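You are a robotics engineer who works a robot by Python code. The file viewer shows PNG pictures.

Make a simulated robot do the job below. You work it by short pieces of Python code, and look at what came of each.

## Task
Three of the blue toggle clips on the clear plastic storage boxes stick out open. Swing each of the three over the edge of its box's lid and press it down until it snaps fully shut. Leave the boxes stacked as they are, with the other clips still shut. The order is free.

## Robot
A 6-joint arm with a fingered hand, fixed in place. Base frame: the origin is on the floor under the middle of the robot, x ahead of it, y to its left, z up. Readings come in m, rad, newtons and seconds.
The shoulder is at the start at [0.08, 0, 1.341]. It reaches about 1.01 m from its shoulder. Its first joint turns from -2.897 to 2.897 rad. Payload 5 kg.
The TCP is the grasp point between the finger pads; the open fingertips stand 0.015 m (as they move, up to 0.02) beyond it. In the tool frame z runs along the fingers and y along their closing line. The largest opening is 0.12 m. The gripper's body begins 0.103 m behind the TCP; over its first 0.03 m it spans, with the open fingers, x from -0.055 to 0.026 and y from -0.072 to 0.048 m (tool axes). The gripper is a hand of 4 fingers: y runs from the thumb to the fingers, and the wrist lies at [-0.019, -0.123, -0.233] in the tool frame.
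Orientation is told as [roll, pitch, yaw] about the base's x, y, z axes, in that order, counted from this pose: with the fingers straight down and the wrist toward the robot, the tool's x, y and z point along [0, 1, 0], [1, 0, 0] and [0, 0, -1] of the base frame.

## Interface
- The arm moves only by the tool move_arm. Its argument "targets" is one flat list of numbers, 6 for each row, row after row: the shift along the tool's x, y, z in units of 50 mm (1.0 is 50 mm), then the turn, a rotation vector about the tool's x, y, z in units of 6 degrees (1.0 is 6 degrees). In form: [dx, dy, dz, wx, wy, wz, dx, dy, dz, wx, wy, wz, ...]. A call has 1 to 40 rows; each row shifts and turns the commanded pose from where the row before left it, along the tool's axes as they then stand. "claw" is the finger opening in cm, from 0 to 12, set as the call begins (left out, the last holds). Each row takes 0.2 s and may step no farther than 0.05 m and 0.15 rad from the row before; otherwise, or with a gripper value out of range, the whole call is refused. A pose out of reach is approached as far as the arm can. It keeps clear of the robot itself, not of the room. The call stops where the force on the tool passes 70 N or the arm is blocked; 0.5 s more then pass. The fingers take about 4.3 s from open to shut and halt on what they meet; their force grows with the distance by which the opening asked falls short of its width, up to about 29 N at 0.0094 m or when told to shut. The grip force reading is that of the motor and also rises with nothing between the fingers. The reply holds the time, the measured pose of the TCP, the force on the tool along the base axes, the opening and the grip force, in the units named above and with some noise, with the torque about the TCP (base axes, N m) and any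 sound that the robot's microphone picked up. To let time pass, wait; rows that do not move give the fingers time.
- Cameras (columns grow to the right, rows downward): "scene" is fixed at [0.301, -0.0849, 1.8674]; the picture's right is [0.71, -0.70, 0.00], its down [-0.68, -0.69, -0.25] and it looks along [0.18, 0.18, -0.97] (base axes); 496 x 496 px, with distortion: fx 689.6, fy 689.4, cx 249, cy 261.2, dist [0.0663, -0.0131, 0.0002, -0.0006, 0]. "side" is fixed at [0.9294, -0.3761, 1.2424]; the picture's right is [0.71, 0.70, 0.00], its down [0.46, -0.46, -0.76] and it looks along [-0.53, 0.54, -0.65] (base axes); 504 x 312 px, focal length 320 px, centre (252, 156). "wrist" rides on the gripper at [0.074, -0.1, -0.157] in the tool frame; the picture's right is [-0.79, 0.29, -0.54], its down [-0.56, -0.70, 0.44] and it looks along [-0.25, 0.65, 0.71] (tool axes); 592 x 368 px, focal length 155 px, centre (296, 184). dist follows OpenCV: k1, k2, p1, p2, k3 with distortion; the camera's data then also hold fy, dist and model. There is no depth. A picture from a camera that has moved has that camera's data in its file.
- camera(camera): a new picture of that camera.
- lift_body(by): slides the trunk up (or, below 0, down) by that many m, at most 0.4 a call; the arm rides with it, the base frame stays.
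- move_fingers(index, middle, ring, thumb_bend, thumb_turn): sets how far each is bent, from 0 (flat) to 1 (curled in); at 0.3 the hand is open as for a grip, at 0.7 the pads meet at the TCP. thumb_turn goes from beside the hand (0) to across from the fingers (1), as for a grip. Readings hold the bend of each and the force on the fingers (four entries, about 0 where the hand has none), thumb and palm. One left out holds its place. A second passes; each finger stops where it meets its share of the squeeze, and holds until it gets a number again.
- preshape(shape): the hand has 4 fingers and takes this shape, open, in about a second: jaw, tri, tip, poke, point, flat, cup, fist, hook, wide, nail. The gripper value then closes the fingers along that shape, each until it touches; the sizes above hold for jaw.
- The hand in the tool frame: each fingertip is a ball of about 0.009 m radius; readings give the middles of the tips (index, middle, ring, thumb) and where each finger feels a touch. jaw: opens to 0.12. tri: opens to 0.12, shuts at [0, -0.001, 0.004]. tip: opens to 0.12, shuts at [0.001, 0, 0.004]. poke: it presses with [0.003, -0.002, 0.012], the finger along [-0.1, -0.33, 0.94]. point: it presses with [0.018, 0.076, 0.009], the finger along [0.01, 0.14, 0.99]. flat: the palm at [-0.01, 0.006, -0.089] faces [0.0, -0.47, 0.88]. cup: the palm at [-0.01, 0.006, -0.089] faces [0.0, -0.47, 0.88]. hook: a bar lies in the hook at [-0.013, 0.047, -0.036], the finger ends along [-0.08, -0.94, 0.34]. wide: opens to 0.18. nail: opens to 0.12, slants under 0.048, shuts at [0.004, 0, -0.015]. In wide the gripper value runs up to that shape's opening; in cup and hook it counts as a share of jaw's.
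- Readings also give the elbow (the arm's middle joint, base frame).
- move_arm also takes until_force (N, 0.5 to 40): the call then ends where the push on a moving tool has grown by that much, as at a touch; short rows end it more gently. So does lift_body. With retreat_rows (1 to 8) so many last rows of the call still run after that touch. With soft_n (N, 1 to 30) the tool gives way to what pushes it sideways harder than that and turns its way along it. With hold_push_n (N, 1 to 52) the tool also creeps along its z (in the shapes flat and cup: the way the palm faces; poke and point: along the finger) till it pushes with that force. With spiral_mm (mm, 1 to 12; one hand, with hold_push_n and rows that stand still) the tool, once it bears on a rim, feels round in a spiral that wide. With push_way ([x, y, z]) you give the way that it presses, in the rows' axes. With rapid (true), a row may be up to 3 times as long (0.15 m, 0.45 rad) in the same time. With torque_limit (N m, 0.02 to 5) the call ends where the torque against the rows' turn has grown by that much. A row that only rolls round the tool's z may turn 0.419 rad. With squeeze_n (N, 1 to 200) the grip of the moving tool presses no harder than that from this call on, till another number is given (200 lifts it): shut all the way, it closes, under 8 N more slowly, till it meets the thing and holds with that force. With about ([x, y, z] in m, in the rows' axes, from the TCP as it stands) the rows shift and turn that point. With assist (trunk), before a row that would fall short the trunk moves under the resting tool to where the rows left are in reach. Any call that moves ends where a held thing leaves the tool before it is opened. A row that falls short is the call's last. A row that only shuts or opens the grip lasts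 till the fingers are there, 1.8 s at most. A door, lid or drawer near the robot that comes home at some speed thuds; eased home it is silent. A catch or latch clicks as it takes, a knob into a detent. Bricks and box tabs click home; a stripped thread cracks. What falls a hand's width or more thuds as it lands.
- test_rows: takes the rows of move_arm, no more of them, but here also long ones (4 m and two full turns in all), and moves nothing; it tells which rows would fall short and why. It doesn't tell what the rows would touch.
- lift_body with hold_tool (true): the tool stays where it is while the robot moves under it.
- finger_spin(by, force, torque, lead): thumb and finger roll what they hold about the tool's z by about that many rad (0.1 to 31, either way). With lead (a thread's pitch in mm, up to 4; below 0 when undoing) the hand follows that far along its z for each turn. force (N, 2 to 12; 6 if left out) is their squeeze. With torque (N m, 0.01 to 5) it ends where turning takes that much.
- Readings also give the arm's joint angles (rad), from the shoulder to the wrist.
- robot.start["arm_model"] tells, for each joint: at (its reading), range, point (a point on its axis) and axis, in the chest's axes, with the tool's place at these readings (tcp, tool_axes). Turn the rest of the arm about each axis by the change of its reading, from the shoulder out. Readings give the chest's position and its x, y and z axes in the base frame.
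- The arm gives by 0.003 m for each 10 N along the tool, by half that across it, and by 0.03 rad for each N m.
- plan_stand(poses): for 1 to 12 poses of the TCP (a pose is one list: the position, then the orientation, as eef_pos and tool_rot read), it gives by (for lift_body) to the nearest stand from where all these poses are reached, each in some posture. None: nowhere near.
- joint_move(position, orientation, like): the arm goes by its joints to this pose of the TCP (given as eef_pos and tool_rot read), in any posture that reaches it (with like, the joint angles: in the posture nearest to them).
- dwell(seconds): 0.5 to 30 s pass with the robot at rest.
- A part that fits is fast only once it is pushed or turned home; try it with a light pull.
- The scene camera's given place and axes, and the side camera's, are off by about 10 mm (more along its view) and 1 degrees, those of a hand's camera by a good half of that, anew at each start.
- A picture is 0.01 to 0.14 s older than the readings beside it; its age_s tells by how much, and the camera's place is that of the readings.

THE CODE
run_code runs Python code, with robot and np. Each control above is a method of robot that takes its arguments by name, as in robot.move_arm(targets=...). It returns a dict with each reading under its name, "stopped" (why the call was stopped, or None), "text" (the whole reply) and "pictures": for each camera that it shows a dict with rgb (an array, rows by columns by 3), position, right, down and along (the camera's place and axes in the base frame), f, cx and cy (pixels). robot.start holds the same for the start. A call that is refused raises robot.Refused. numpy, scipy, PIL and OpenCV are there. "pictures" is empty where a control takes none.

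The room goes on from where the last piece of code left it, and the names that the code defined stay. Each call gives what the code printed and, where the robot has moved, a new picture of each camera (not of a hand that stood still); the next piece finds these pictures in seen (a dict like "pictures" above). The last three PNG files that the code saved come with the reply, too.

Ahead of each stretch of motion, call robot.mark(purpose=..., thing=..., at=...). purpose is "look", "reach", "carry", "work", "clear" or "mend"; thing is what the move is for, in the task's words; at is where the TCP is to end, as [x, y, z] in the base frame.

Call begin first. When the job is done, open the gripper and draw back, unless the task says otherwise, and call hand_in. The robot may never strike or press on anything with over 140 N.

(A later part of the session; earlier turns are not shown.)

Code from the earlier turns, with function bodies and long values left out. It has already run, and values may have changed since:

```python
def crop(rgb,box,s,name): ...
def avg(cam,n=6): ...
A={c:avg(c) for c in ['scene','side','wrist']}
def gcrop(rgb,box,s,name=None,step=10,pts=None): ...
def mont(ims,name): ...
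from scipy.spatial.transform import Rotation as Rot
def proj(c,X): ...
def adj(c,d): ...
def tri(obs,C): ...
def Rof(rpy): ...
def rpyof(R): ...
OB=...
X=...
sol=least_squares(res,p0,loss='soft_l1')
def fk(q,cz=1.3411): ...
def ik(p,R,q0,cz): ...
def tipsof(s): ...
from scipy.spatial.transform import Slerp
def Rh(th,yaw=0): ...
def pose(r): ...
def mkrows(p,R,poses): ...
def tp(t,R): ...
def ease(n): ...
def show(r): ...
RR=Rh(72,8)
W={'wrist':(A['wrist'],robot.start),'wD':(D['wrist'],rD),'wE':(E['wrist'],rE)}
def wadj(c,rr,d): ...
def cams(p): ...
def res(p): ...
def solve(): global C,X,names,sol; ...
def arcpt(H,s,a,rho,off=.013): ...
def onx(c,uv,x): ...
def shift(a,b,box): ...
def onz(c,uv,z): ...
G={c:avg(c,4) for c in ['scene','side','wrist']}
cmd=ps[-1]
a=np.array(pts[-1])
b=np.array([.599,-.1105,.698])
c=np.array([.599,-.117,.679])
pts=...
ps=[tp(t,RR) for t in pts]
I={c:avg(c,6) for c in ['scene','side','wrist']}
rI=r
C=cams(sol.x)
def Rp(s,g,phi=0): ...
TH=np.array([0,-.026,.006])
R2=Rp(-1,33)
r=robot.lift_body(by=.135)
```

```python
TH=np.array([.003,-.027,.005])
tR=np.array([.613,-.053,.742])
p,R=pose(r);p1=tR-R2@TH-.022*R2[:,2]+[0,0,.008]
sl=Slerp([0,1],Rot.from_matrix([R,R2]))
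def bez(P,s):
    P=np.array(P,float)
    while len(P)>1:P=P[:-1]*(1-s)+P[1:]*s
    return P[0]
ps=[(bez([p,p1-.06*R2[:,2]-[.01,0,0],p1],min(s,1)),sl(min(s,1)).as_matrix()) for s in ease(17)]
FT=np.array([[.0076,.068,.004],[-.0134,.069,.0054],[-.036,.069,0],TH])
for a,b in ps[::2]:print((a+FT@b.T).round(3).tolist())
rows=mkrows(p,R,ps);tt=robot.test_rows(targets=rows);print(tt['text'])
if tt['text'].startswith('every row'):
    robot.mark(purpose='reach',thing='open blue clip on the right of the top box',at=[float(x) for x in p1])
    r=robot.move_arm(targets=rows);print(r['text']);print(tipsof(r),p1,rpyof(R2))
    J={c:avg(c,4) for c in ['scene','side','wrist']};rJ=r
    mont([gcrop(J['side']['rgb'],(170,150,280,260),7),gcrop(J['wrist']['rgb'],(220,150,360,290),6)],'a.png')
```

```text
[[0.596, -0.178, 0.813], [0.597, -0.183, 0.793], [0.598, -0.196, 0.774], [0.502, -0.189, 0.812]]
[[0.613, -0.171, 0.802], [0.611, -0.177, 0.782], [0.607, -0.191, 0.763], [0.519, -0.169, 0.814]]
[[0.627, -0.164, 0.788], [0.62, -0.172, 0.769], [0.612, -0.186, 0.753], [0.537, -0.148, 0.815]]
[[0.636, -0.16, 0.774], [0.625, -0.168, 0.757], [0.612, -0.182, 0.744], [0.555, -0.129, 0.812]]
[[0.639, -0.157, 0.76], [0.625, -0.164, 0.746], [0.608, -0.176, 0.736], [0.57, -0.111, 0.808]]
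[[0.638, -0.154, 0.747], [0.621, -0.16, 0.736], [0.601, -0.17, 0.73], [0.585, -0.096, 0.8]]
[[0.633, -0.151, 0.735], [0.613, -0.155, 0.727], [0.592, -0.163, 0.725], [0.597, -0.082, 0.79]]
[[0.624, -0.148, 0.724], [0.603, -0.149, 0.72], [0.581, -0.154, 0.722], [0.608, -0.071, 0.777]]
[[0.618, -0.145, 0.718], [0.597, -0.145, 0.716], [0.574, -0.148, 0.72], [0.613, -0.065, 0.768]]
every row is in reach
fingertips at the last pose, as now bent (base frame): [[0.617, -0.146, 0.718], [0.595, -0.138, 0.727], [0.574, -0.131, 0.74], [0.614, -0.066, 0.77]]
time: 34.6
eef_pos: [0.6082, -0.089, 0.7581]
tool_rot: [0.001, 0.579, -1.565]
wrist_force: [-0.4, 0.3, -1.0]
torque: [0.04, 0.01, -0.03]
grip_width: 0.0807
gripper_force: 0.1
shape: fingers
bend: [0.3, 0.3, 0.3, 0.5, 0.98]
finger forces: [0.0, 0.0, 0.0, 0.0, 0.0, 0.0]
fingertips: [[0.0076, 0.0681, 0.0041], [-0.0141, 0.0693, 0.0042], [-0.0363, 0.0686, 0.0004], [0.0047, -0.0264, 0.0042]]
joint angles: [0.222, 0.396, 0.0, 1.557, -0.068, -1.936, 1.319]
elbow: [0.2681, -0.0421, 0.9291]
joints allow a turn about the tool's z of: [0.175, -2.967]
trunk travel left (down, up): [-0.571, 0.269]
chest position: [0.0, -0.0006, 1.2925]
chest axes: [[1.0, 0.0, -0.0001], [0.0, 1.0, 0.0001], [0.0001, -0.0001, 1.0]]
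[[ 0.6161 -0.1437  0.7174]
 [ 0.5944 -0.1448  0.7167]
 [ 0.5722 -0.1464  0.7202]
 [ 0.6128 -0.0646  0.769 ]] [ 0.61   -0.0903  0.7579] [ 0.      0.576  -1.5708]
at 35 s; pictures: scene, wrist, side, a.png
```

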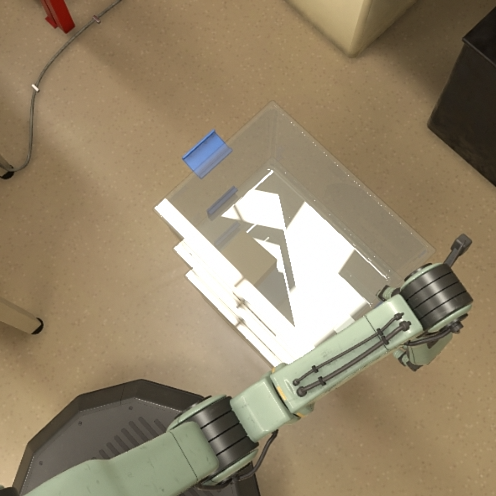

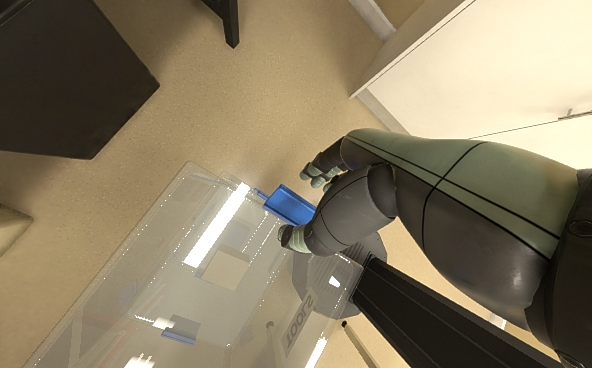

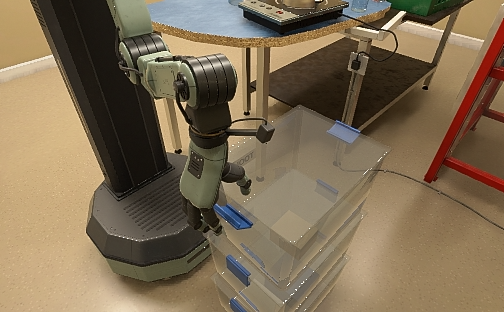

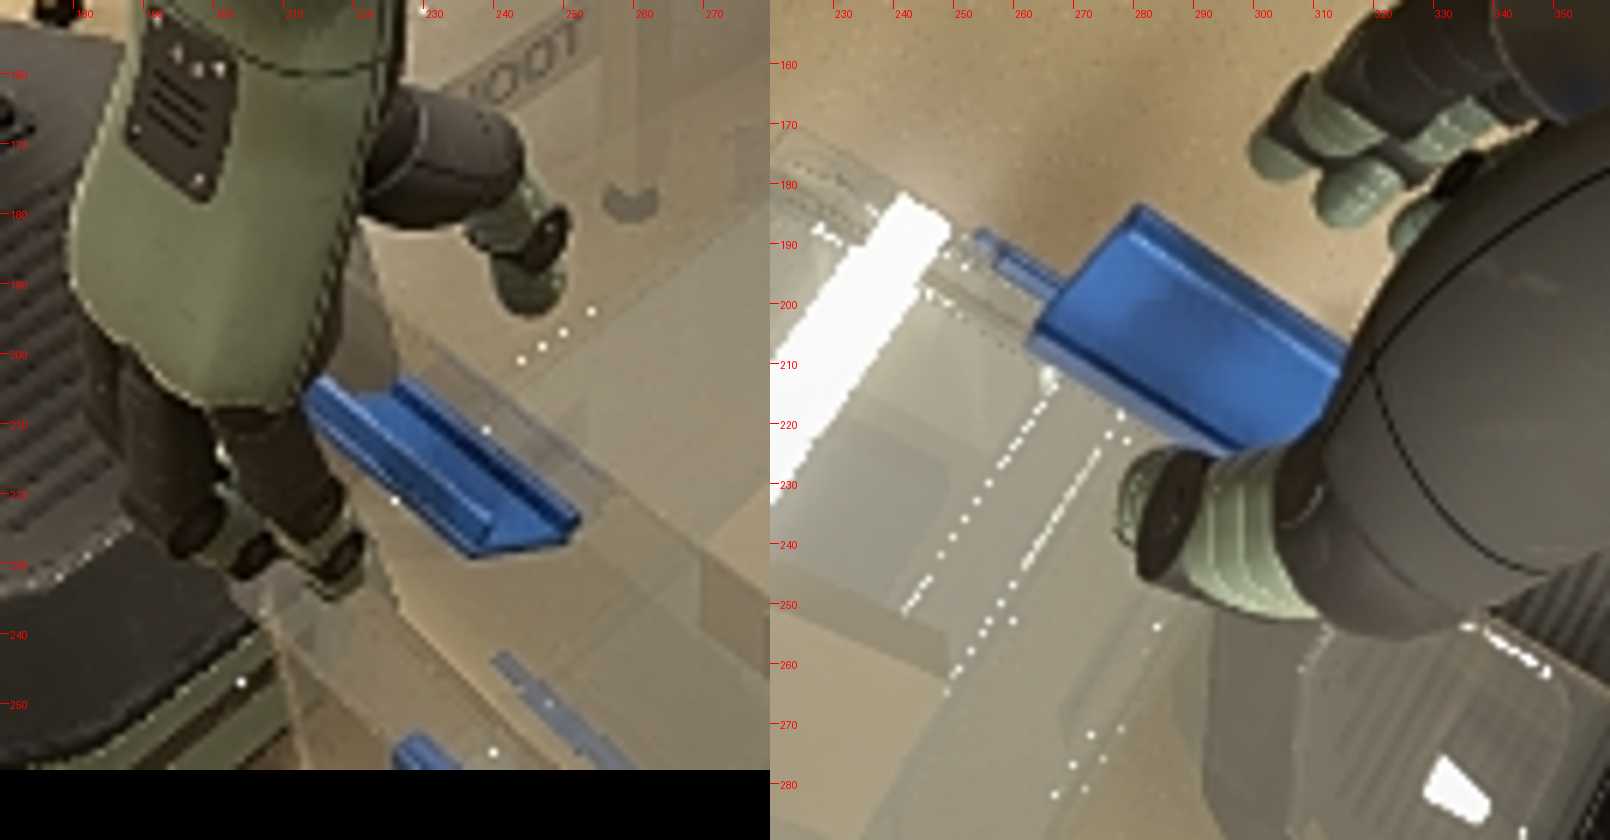

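```python
TH=np.array(r['fingertips'][3])
pts=[(.614,-.059,.760),(.615,-.054,.751),(.615,-.053,.747)]+[(.615,-.053,z) for z in np.arange(.745,.7305,-.002)]
ps=[(np.array(t)-R2@TH,R2) for t in pts]
robot.mark(purpose='reach',thing='lid of the top box, beside its right clip',at=[float(x) for x in np.array([.615,-.053,.741])-R2@TH])
r=robot.move_arm(targets=mkrows(pose(r)[0],R2,ps),until_force=9);print(r['text']);print(tipsof(r))
K={c:avg(c,4) for c in ['side','wrist']};rK=r
mont([gcrop(K['side']['rgb'],(170,150,280,260),7),gcrop(K['wrist']['rgb'],(220,150,360,290),6)],'a.png')
```

```text
time: 37.7
eef_pos: [0.6109, -0.0796, 0.7276]
tool_rot: [0.009, 0.588, -1.564]
wrist_force: [0.3, -1.0, 3.1]
torque: [0.08, -0.03, -0.02]
grip_width: 0.0818
gripper_force: 1.6
shape: fingers
bend: [0.3, 0.3, 0.3, 0.5, 0.98]
finger forces: [0.1, 0.1, 0.0, 0.1, 2.7, 0.1]
fingertips: [[0.0076, 0.0681, 0.0041], [-0.0141, 0.0693, 0.0042], [-0.0363, 0.0686, 0.0004], [0.0048, -0.0281, 0.0038]]
touch: [-, -, -, [0.0049, -0.0239, 0.0105]]
joint angles: [0.206, 0.375, 0.0, 1.497, -0.058, -1.855, 1.346]
elbow: [0.2597, -0.0369, 0.9256]
joints allow a turn about the tool's z of: [0.349, -2.967]
trunk travel left (down, up): [-0.57, 0.27]
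chest position: [-0.0005, -0.0019, 1.2911]
chest axes: [[1.0, 0.0001, 0.0004], [-0.0001, 1.0, 0.0001], [-0.0004, -0.0001, 1.0]]
stopped in row 11: the force on the tool changed by as much as was asked; the commanded pose now lies on the row's line, as far along as the tool got
[[ 0.6189 -0.134   0.6865]
 [ 0.5972 -0.135   0.6856]
 [ 0.575  -0.1365  0.6889]
 [ 0.6156 -0.0541  0.7401]]
at 38 s; pictures: scene, wrist, side, a.png
```

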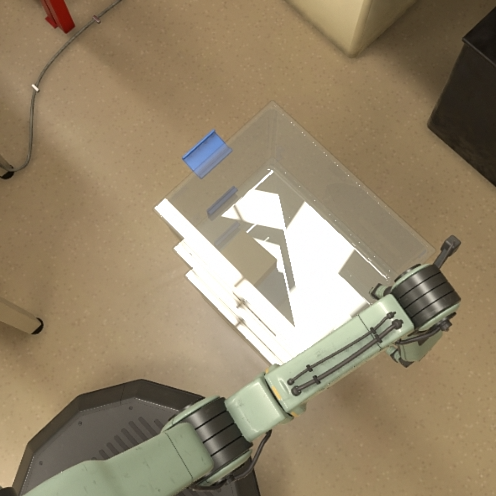

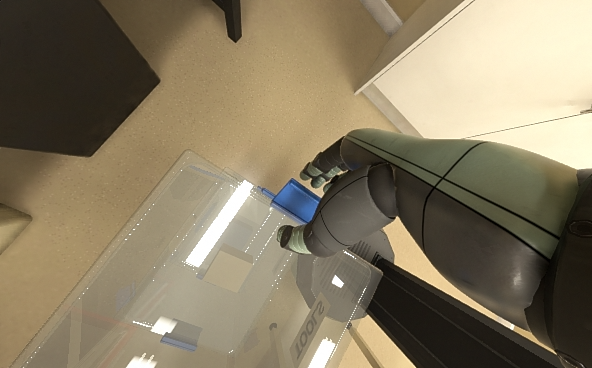

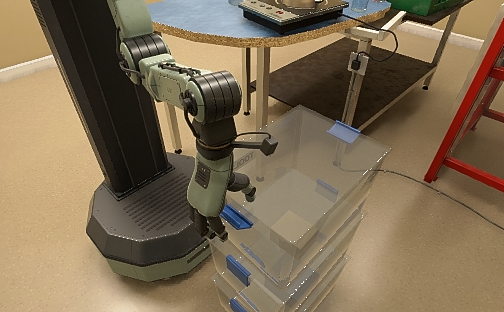

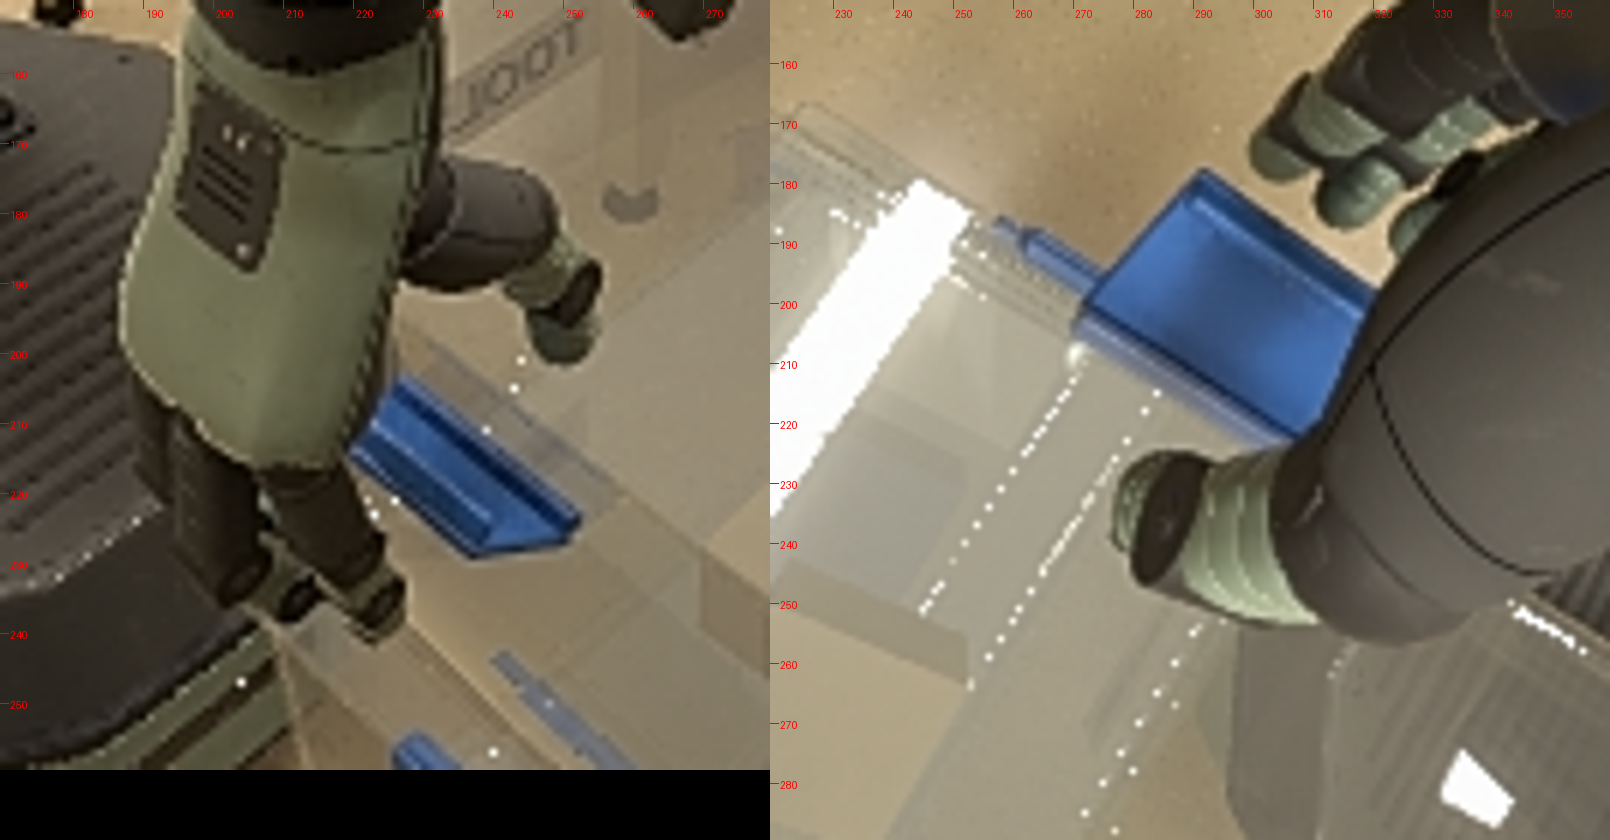

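```python
p,R=pose(r);th=tipsof(r)[3];THn=np.array(r['fingertips'][3])
dR=Rot.from_euler('x',-5,degrees=True).as_matrix()
print((dR@R)[:,1])
ps=[]
for s in (.3,.65,1):
    Rn=Rot.from_euler('x',-5*s,degrees=True).as_matrix()@R
    ps.append((th+s*np.array([0,-.0035,-.0075])-Rn@THn,Rn))
assert abs((dR@R)[2,1])<abs(R[2,1])
robot.mark(purpose='work',thing='open blue clip on the right of the top box',at=[float(x) for x in ps[-1][0]])
r=robot.move_arm(targets=mkrows(p,R,ps))
def sh(r):
    print('t',r['time'],r['stopped'],'F',r['wrist_force'],'ff',r['finger forces'],'bend',r['bend'],'rot',r['tool_rot'],'\n  ',tipsof(r).round(4).tolist(),'\n  ',r['fingertips'],[l for l in r['text'].split('\n') if l.startswith(('heard','touch'))])
sh(r)
if r['wrist_force'][2]>6:
    r=robot.move_fingers(index=.67,middle=.67,ring=.67);sh(r)
K={c:avg(c,1) for c in ['side','wrist']};rK=r
mont([gcrop(K['side']['rgb'],(170,150,280,260),7),gcrop(K['wrist']['rgb'],(220,150,360,290),6)],'a.png')
```

```text
[ 0.0057 -0.8772 -0.4801]
t 38.6 None F [0.6, -1.3, 12.2] ff [0.0, 0.0, 0.0, 0.0, 12.1, 0.0] bend [0.3, 0.3, 0.3, 0.49, 0.98] rot [0.009, 0.502, -1.565] 
   [[0.6217, -0.1421, 0.6927], [0.6, -0.1431, 0.6919], [0.5778, -0.1444, 0.6954], [0.6176, -0.0525, 0.7418]] 
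   [[0.0076, 0.0681, 0.0041], [-0.0141, 0.0693, 0.0042], [-0.0363, 0.0686, 0.0004], [0.004, -0.0341, 0.0041]] ['touch: [-, -, -, [-0.0005, -0.0337, 0.0125]]']
t 39.8 None F [-0.9, -5.0, 11.3] ff [2.4, 0.1, 1.8, 0.0, 11.5, 0.0] bend [0.57, 0.54, 0.6, 0.56, 0.98] rot [0.009, 0.504, -1.565] 
   [[0.6199, -0.1041, 0.7085], [0.5963, -0.1081, 0.7061], [0.5743, -0.1088, 0.7142], [0.617, -0.0532, 0.7405]] 
   [[0.0077, 0.0251, 0.0081], [-0.0159, 0.0297, 0.0082], [-0.0378, 0.0263, 0.0006], [0.0051, -0.0349, 0.0047]] ['touch: [[0.0085, 0.0167, 0.0083], -, [-0.0367, 0.0168, -0.0001], [0.0011, -0.0354, 0.0149]]']
at 40 s; pictures: scene, wrist, side, a.png
```

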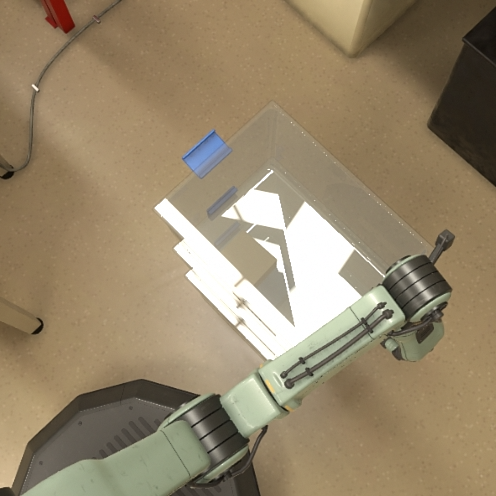

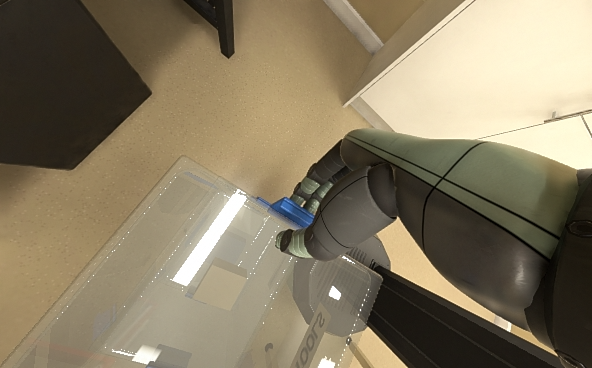

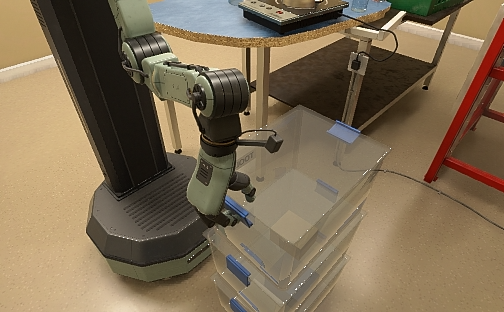

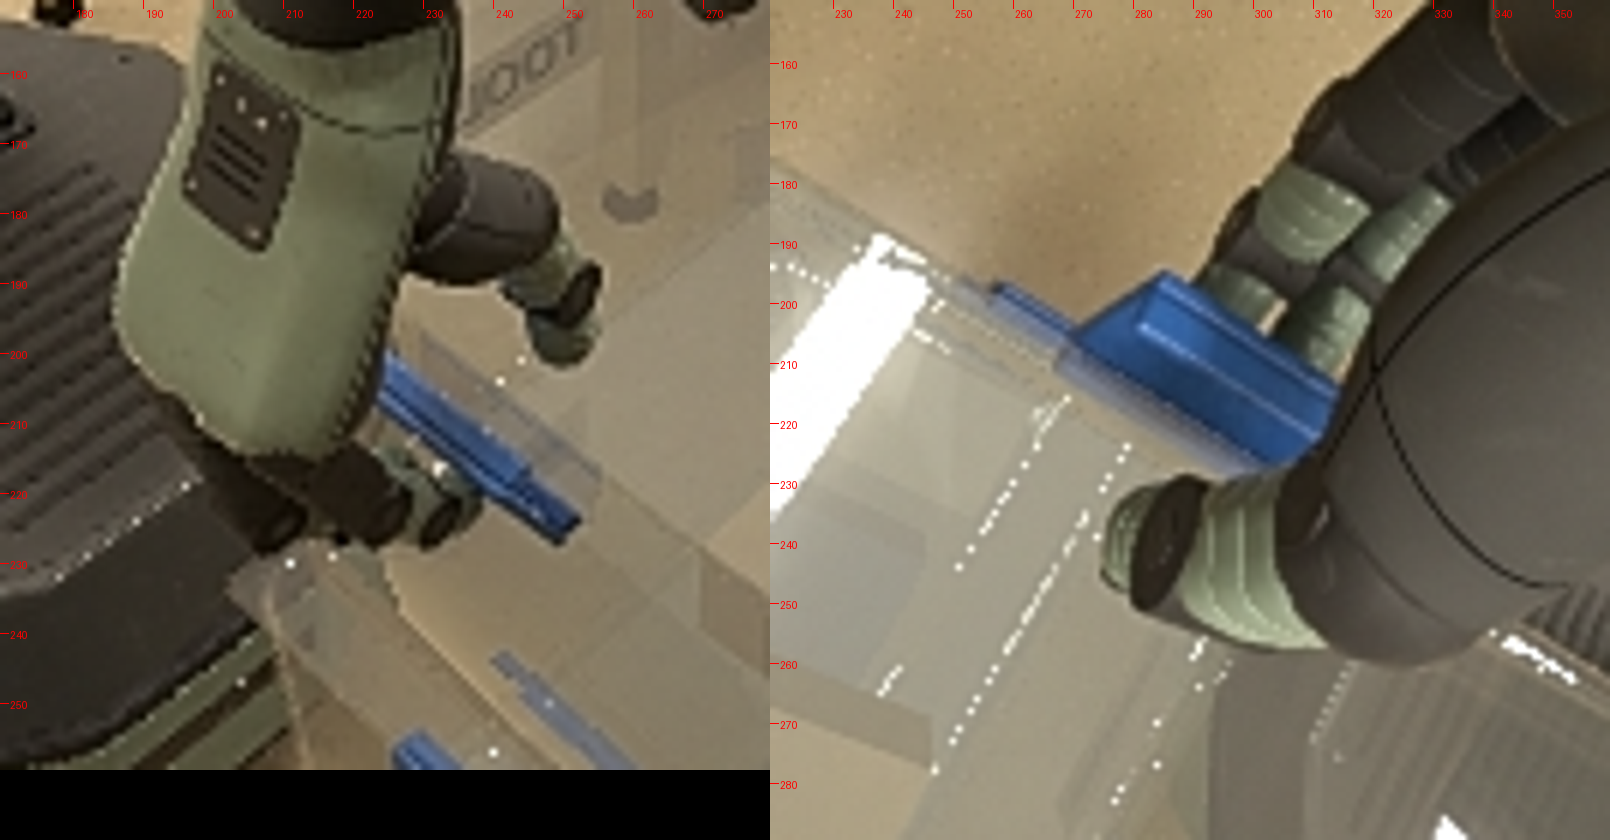

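```python
r=robot.dwell(seconds=1.0);sh(r)
K={c:avg(c,2) for c in ['side','wrist']};rK=r
mont([gcrop(K['side']['rgb'],(170,150,280,260),7),gcrop(K['wrist']['rgb'],(220,150,360,290),6)],'a.png')
```

```text
t 41.2 None F [-3.4, -2.7, 12.1] ff [0.0, 0.0, 0.0, 0.0, 12.9, 0.0] bend [0.67, 0.67, 0.7, 0.57, 0.98] rot [0.008, 0.506, -1.562] 
   [[0.6186, -0.0949, 0.7172], [0.5971, -0.0952, 0.7177], [0.5754, -0.0961, 0.7261], [0.6164, -0.0546, 0.7421]] 
   [[0.0078, 0.0144, 0.0055], [-0.0137, 0.0142, 0.0048], [-0.0354, 0.0108, -0.0031], [0.0059, -0.0329, 0.0032]] ['touch: [-, -, -, [0.0024, -0.0325, 0.0138]]', 'heard: click']
at 41 s; pictures: scene, wrist, side, a.png
```

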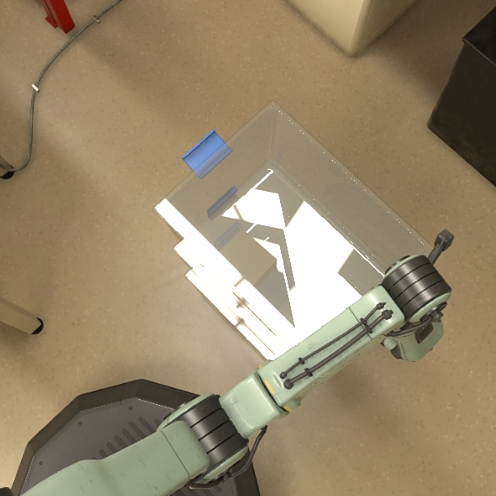

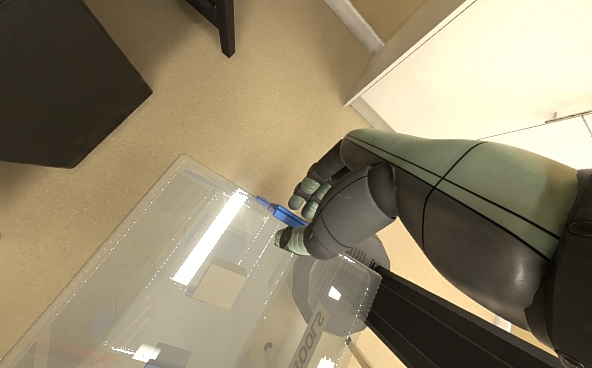

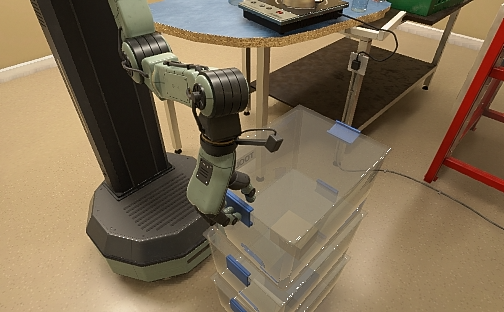

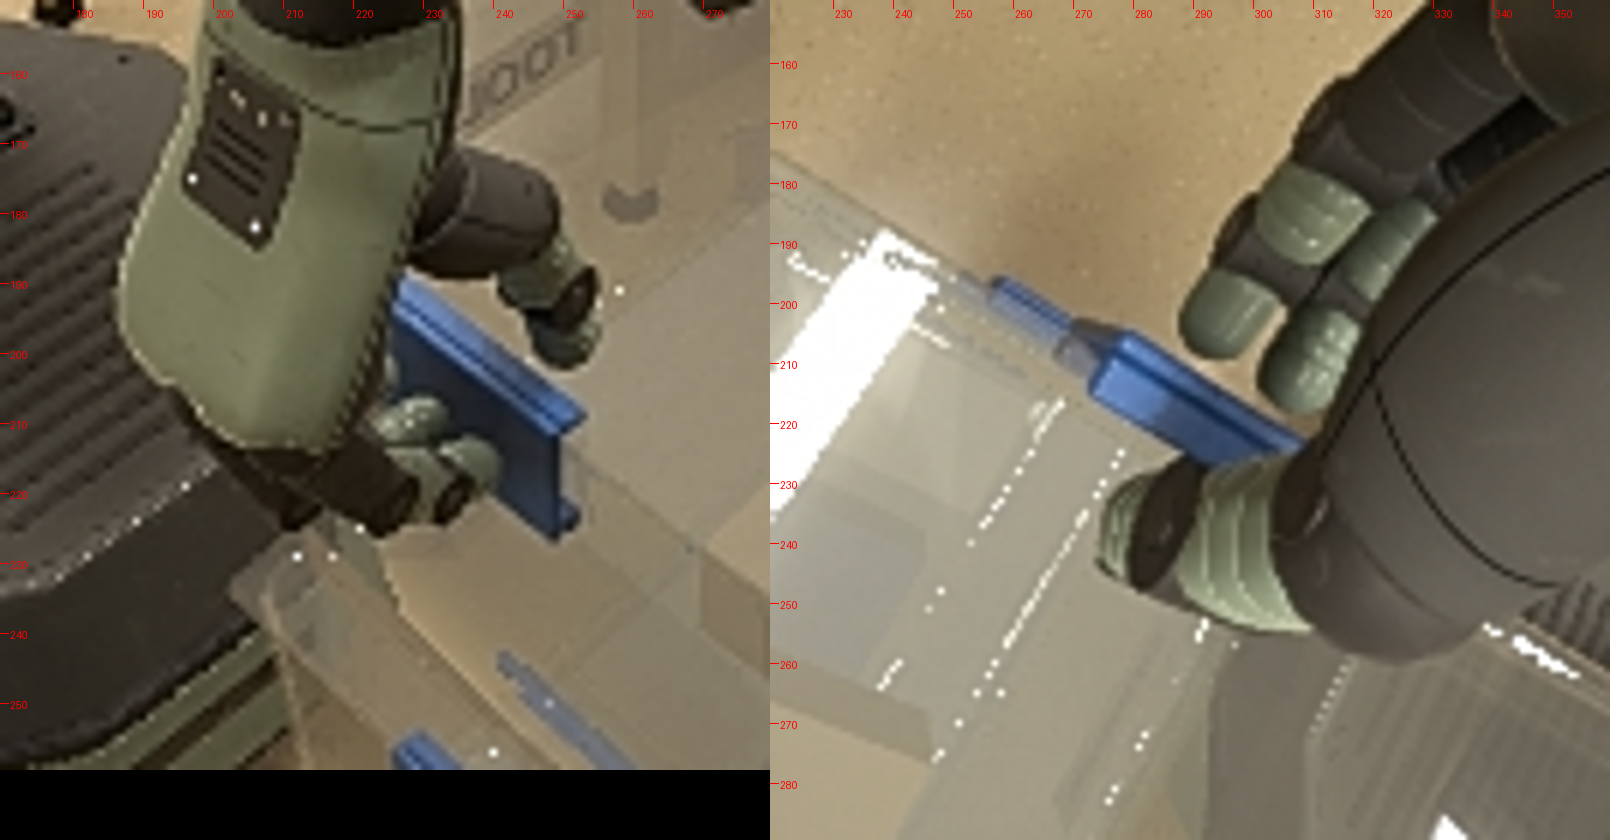

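```python
W['wK']=(K['wrist'],rK);C=cams(sol.x)
for n,o in dict(topF=dict(side=(249.3,211.7),wK=(279,204.3)),lipF=dict(side=(253,208.5),wK=(272.5,213)),botF=dict(side=(248.5,226.7),wK=(270,202.5))).items(): print(n,*tri(o,C),onx(C['side'],o['side'],.64),onx(C['wK'],o['wK'],.64))
Ks=avg('scene',5);Kd=avg('side',5)
d1=shift(A['scene']['rgb'],Ks['rgb'],(170,120,245,185));d2=shift(A['side']['rgb'],Kd['rgb'],(318,112,366,150));print(d1,d2)
for n in ['TLtipF','TLtipN']:print(n,tri(dict(scene=np.array(OB[n]['scene'])+d1,side=np.array(OB[n]['side'])+d2),C),X[n])
mont([gcrop(Kd['side']['rgb'],(215,185,270,295),9),gcrop(Ks['rgb'],(170,120,245,190),9)],'a.png')
```

```text
topF [ 0.6388 -0.0812  0.7354] [-0.6685 -0.2595 -0.3981 -0.0373] [ 0.64   -0.0805  0.735 ] [ 0.64   -0.081   0.7419]
lipF [ 0.6394 -0.0696  0.7351] [-0.1068 -0.0354 -0.0608 -0.0039] [ 0.64   -0.0698  0.7357] [ 0.64   -0.0696  0.7378]
botF [ 0.6381 -0.0802  0.6832] [0.3395 0.1033 0.2384 0.0115] [ 0.64   -0.0832  0.6882] [ 0.64   -0.0797  0.6919]
[-3.2299 -3.2078] [ 1.4518 -1.311 ]
TLtipF (array([0.64  , 0.362 , 0.7036]), array([-0.0211,  0.2376,  0.339 , -0.1027])) [0.6408 0.3531 0.7032]
TLtipN (array([0.5612, 0.3628, 0.7021]), array([ 0.008 , -0.1673, -0.2543,  0.0757])) [0.5613 0.3538 0.703 ]
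Traceback (most recent call last):
  File "code22", line 7, in <module>
    mont([gcrop(Kd['side']['rgb'],(215,185,270,295),9),gcrop(Ks['rgb'],(170,120,245,190),9)],'a.png')
                ~~^^^^^^^^
KeyError: 'side'
at 41 s; pictures: none, as the robot has not moved
```

```python
L2=Rp(1,38);TH=np.array([.004,-.030,.0045])
tL=np.array([.585,.300,.742])
p,R=pose(r);p1=tL-L2@TH-.022*L2[:,2]+[0,0,.006]
def Rmid(s):
    return Rot.from_euler('x',29+(-38-29)*s,degrees=True).as_matrix()@Rot.from_euler('y',10*np.sin(np.pi*s),degrees=True).as_matrix()@Rof([0,0,np.radians(-90+180*s)])
print(Rot.from_matrix(Rmid(0)@R.T).as_rotvec(),Rot.from_matrix(Rmid(1)@L2.T).as_rotvec())
def transit(p):
    pa=p+[0,.0,.032]
    out=[(p+[0,.001,.012],Rmid(0)),(pa,Rmid(0))]
    for s in ease(27):
        s=min(s,1);out.append((bez([pa,pa+[0,.0,.09],p1+[0,.01,.09],p1],s),Rmid(s)))
    return out
ps=transit(p)
FT=np.array([[.0076,.074,.003],[-.036,.074,0],TH,[-.014,.03,.008]])
q=r['joint angles']
for a,b in ps[::2]:
    q,e=ik(a,b,q,1.291);print((a+FT@b.T).round(3).tolist(),q.round(2),round(e,3))
rows=mkrows(p,R,ps);print(np.linalg.norm(np.reshape(rows,(-1,2,3)),axis=2).max(0)*[.05,.1047])
print(robot.test_rows(targets=rows)['text'])
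```

```text
[ 0.0001  0.007  -0.0049] [-0. -0. -0.]
[[0.618, -0.147, 0.702], [0.575, -0.149, 0.705], [0.615, -0.056, 0.752], [0.597, -0.106, 0.719]] [ 0.17  0.38  0.    1.54 -0.14 -1.89  1.35] 0.0
[[0.622, -0.148, 0.728], [0.578, -0.152, 0.73], [0.613, -0.056, 0.775], [0.598, -0.108, 0.744]] [ 0.17  0.38  0.    1.6  -0.16 -1.93  1.29] 0.0
[[0.637, -0.138, 0.751], [0.595, -0.15, 0.751], [0.606, -0.047, 0.79], [0.604, -0.103, 0.762]] [ 0.13  0.34  0.    1.7  -0.21 -1.89  1.1 ] 0.0
[[0.652, -0.109, 0.772], [0.615, -0.131, 0.772], [0.597, -0.026, 0.803], [0.611, -0.082, 0.779]] [ 0.07  0.31  0.    1.8  -0.24 -1.84  0.9 ] 0.0
[[0.663, -0.065, 0.789], [0.633, -0.096, 0.789], [0.589, 0.004, 0.812], [0.617, -0.049, 0.793]] [ 0.    0.28  0.    1.86 -0.25 -1.8   0.71] 0.0
[[0.671, -0.009, 0.8], [0.649, -0.047, 0.802], [0.582, 0.041, 0.819], [0.622, -0.005, 0.803]] [-0.08  0.27  0.    1.9  -0.24 -1.78  0.54] 0.0
[[0.674, 0.054, 0.807], [0.662, 0.012, 0.81], [0.575, 0.081, 0.823], [0.626, 0.046, 0.809]] [-0.18  0.27  0.    1.91 -0.23 -1.75  0.39] 0.0
[[0.673, 0.121, 0.807], [0.671, 0.077, 0.813], [0.57, 0.124, 0.824], [0.628, 0.102, 0.811]] [-0.27  0.29  0.    1.89 -0.21 -1.74  0.23] 0.0
[[0.668, 0.188, 0.803], [0.676, 0.146, 0.811], [0.567, 0.168, 0.822], [0.628, 0.159, 0.809]] [-0.36  0.33  0.    1.83 -0.18 -1.73  0.08] 0.0
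[[0.658, 0.251, 0.794], [0.677, 0.213, 0.804], [0.566, 0.209, 0.818], [0.627, 0.214, 0.803]] [-0.43  0.38  0.    1.74 -0.14 -1.71 -0.08] 0.0
[[0.645, 0.308, 0.781], [0.673, 0.275, 0.791], [0.567, 0.246, 0.812], [0.624, 0.265, 0.793]] [-0.5   0.44  0.    1.62 -0.1  -1.7  -0.25] 0.0
[[0.629, 0.353, 0.763], [0.664, 0.329, 0.773], [0.57, 0.277, 0.802], [0.62, 0.307, 0.779]] [-0.55  0.52  0.    1.47 -0.06 -1.69 -0.42] 0.0
[[0.611, 0.384, 0.742], [0.652, 0.37, 0.75], [0.574, 0.3, 0.79], [0.614, 0.339, 0.761]] [-0.59  0.6   0.    1.28 -0.03 -1.68 -0.62] 0.0
[[0.592, 0.398, 0.718], [0.636, 0.394, 0.723], [0.581, 0.312, 0.776], [0.607, 0.356, 0.74]] [-0.62  0.7   0.    1.03 -0.01 -1.67 -0.82] 0.0
[[0.581, 0.396, 0.702], [0.625, 0.398, 0.705], [0.585, 0.314, 0.765], [0.603, 0.359, 0.726]] [-0.63  0.78  0.    0.85 -0.01 -1.64 -0.94] 0.0
[0.0254 0.1321]
every row is in reach
fingertips at the last pose, as now bent (base frame): [[0.583, 0.35, 0.725], [0.605, 0.35, 0.725], [0.626, 0.352, 0.733], [0.585, 0.314, 0.756]]
at 41 s; pictures: scene, wrist, side
```

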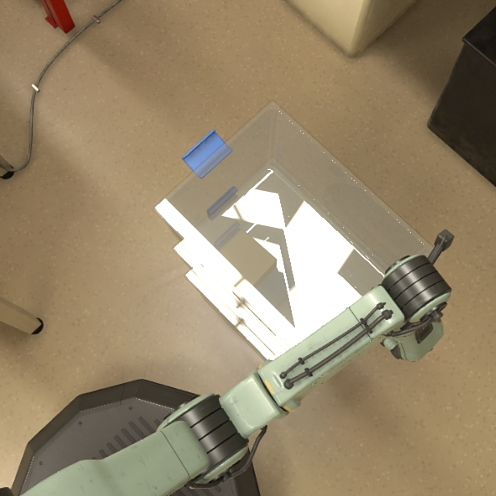

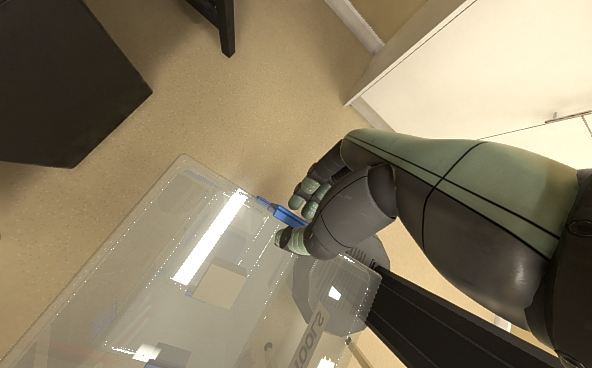

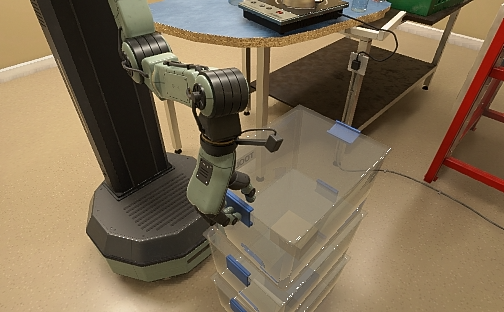

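```python
robot.mark(purpose='clear',thing='shut blue clip on the right of the top box',at=[float(x) for x in pose(r)[0]])
r=robot.move_fingers(index=.28,middle=.28,ring=.28,thumb_bend=.57);sh(r)
pc=pose(r)[0]+[0,0,-.003]
ps=transit(pc)
robot.mark(purpose='reach',thing='open blue clip on the left of the top box',at=[float(x) for x in p1])
r=robot.move_arm(targets=mkrows(pc,pose(r)[1],ps));sh(r);print(r['eef_pos'],p1,rpyof(L2))
N={c:avg(c,4) for c in ['scene','side','wrist']};rN=r
W['wN']=(N['wrist'],rN);C=cams(sol.x)
Q=np.array([[.5612,.3628,.703],[.64,.362,.703],[.561,.367,.692],[.561,.3185,.689]])
mont([gcrop(N['side']['rgb'],(295,70,385,160),9),gcrop(N['wrist']['rgb'],(220,150,360,290),6,pts=proj(C['wN'],Q))],'a.png')
```

```text
t 42.5 None F [-0.3, 1.0, 14.3] ff [0.0, 0.0, 0.0, 0.0, 14.6, 0.0] bend [0.33, 0.36, 0.36, 0.56, 0.98] rot [0.01, 0.508, -1.567] 
   [[0.6206, -0.137, 0.6942], [0.5994, -0.1311, 0.6931], [0.578, -0.1339, 0.6971], [0.6173, -0.0524, 0.741]] 
   [[0.0077, 0.0641, 0.0049], [-0.0135, 0.0594, 0.0086], [-0.0348, 0.0598, 0.0036], [0.0048, -0.0326, 0.0051]] ['touch: [-, -, -, [0.0002, -0.0335, 0.0151]]']
t 48.7 None F [-0.3, -0.3, -0.1] ff [0.0, 0.1, 0.0, 0.1, 0.0, 0.0] bend [0.28, 0.28, 0.28, 0.56, 1.0] rot [0.013, 0.688, 1.579] 
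   [[0.5768, 0.3941, 0.6908], [0.5975, 0.3943, 0.69], [0.6207, 0.3976, 0.6928], [0.587, 0.3262, 0.7521]] 
   [[0.0076, 0.0723, 0.0032], [-0.0131, 0.0728, 0.0035], [-0.0363, 0.0735, -0.0009], [-0.002, -0.0191, -0.0011]] []
[0.5849, 0.3403, 0.7391] [0.589  0.34   0.7504] [0.     0.6632 1.5708]
at 49 s; pictures: scene, wrist, side, a.png
```

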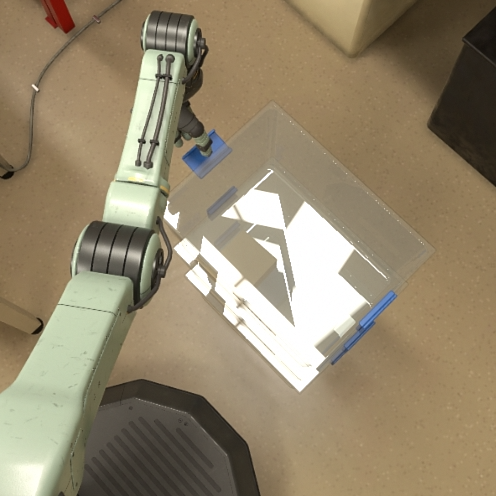

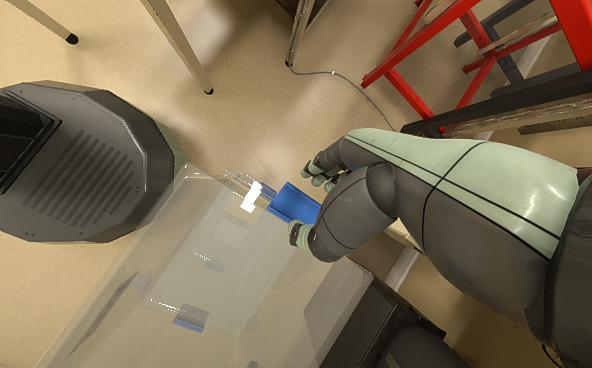

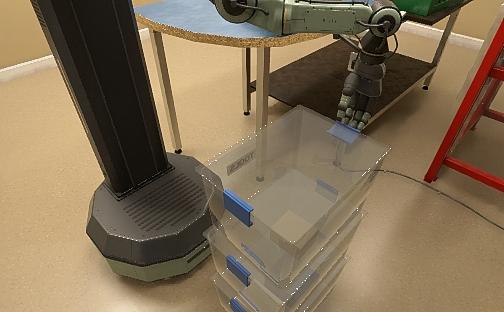

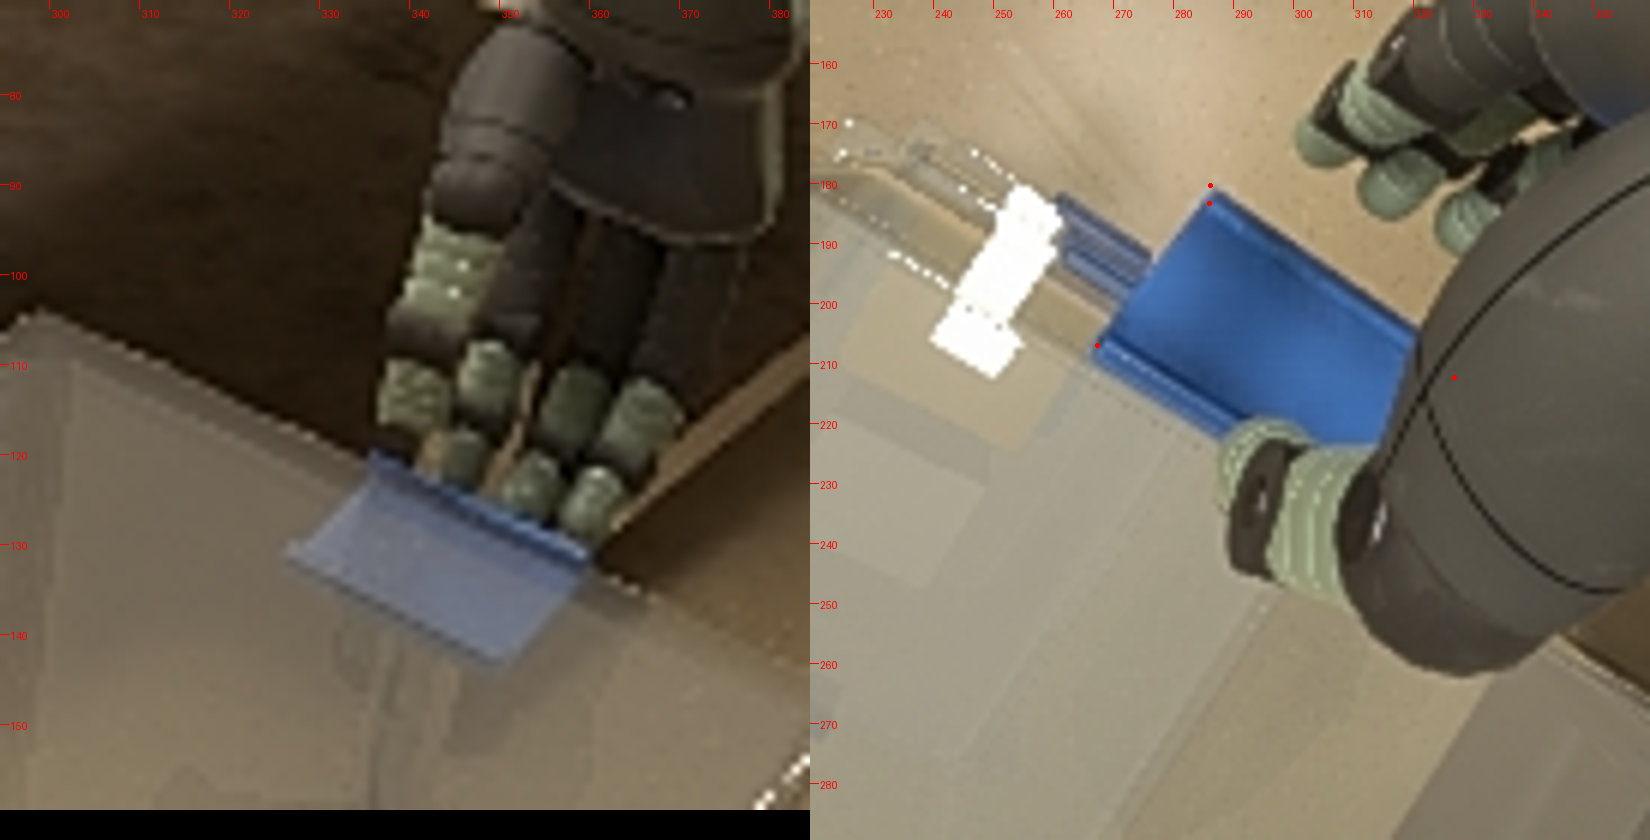

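```python
robot.mark(purpose='reach',thing='lid of the top box, beside its left clip',at=[float(x) for x in tL-L2@TH])
r=robot.move_fingers(thumb_bend=.5);sh(r)
```

```text
t 49.6 None F [-0.3, -0.2, -0.3] ff [0.1, 0.0, 0.0, 0.0, 0.1, 0.1] bend [0.28, 0.28, 0.28, 0.55, 0.97] rot [0.01, 0.684, 1.576] 
   [[0.5773, 0.3943, 0.691], [0.598, 0.3945, 0.6903], [0.6212, 0.3978, 0.6931], [0.5799, 0.3072, 0.7611]] 
   [[0.0076, 0.0723, 0.0032], [-0.0131, 0.0728, 0.0035], [-0.0363, 0.0735, -0.0009], [0.0054, -0.0395, 0.0039]] []
at 50 s; pictures: scene, wrist, side
```

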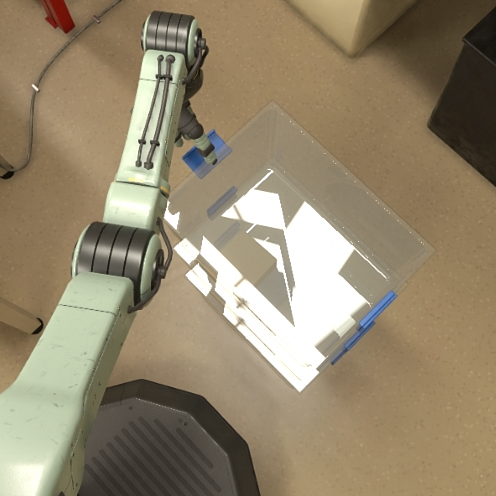

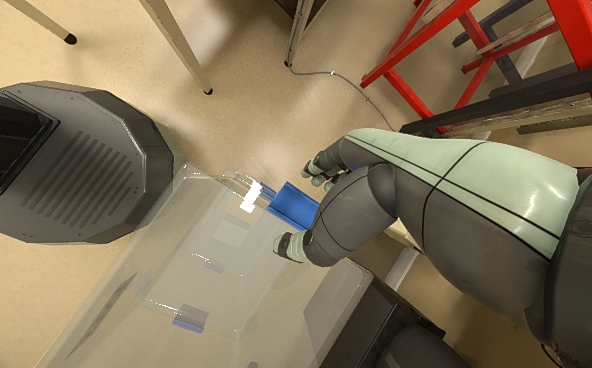

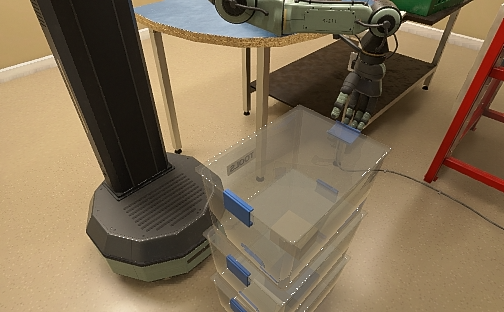

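```python
r=robot.dwell(seconds=.5);sh(r)
```

```text
t 50.1 None F [0.4, 0.1, -0.6] ff [0.0, 0.1, 0.0, 0.1, 0.1, 0.1] bend [0.28, 0.28, 0.28, 0.55, 0.97] rot [0.01, 0.684, 1.576] 
   [[0.5773, 0.3943, 0.691], [0.598, 0.3945, 0.6903], [0.6212, 0.3978, 0.6931], [0.5799, 0.3072, 0.7611]] 
   [[0.0076, 0.0723, 0.0032], [-0.0131, 0.0728, 0.0035], [-0.0363, 0.0735, -0.0009], [0.0054, -0.0395, 0.0039]] []
at 50 s; pictures: scene, wrist, side
```

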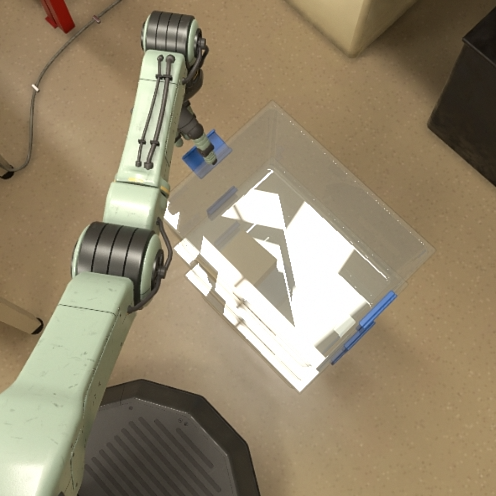

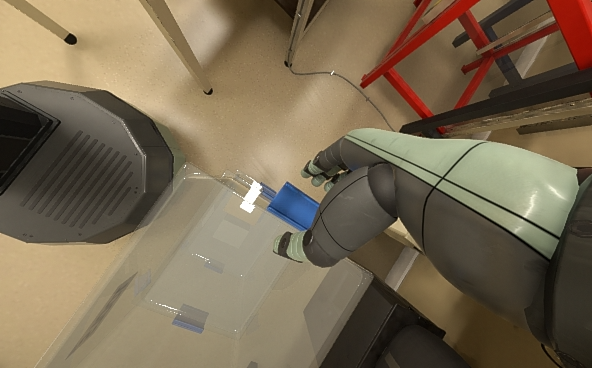

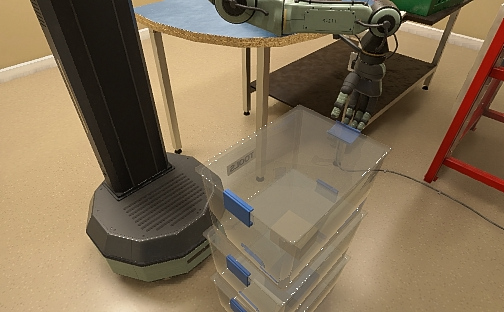

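```python
r=robot.move_fingers(thumb_bend=.585);sh(r)
TH=np.array(r['fingertips'][3]);assert -.030<TH[1]<-.024
L2=Rp(1,37);p,R=pose(r)
sl=Slerp([0,1],Rot.from_matrix([R,L2]))
pts=[(.583,.312,.7515),(.584,.306,.749),(.585,.301,.746),(.585,.300,.743),(.585,.3005,.740),(.585,.3015,.737),(.585,.3025,.734),(.585,.303,.7315)]
ps=[]
for i,t in enumerate(pts):
    Rn=sl([0,0,.2,.5,.75,1,1,1][i]).as_matrix();ps.append((np.array(t)-Rn@TH,Rn))
    print((Rn.T@(np.array([.6,.367,.692])-ps[-1][0])).round(4))
robot.mark(purpose='work',thing='open blue clip on the left of the top box',at=[float(x) for x in ps[-1][0]])
r=robot.move_arm(targets=mkrows(p,R,ps),until_force=22);sh(r)
O={c:avg(c,3) for c in ['scene','side','wrist']};rO=r
mont([gcrop(O['side']['rgb'],(295,70,385,160),9),gcrop(O['wrist']['rgb'],(220,150,360,290),6)],'a.png')
```

```text
t 51.0 None F [0.0, 0.2, 0.4] ff [0.0, 0.0, 0.0, 0.0, 0.0, 0.1] bend [0.28, 0.28, 0.28, 0.58, 0.98] rot [0.01, 0.684, 1.576] 
   [[0.5773, 0.3943, 0.691], [0.598, 0.3945, 0.6903], [0.6212, 0.3978, 0.6931], [0.5805, 0.315, 0.7542]] 
   [[0.0076, 0.0723, 0.0032], [-0.0131, 0.0728, 0.0035], [-0.0363, 0.0735, -0.0009], [0.0048, -0.0291, 0.0043]] []
[-0.0126  0.0511  0.0155]
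[-0.0116  0.0541  0.0098]
[-0.0105  0.0561  0.005 ]
[-0.0104  0.0551  0.003 ]
[-0.0103  0.0529  0.0018]
[-0.0102  0.0503  0.0008]
[-0.0102  0.0477 -0.001 ]
[-0.0102  0.0458 -0.0027]
t 53.2 None F [-1.4, -2.4, 15.2] ff [0.1, 0.0, 0.0, 0.1, 15.8, 0.1] bend [0.28, 0.28, 0.28, 0.57, 0.98] rot [-0.005, 0.656, 1.565] 
   [[0.5839, 0.3853, 0.6774], [0.6046, 0.3854, 0.677], [0.6278, 0.3886, 0.6801], [0.5863, 0.3031, 0.7398]] 
   [[0.0076, 0.0723, 0.0032], [-0.0131, 0.0728, 0.0035], [-0.0363, 0.0735, -0.0009], [0.0048, -0.0308, 0.0039]] ['touch: [-, -, -, [0.0052, -0.0268, 0.0096]]']
at 53 s; pictures: scene, wrist, side, a.png
```

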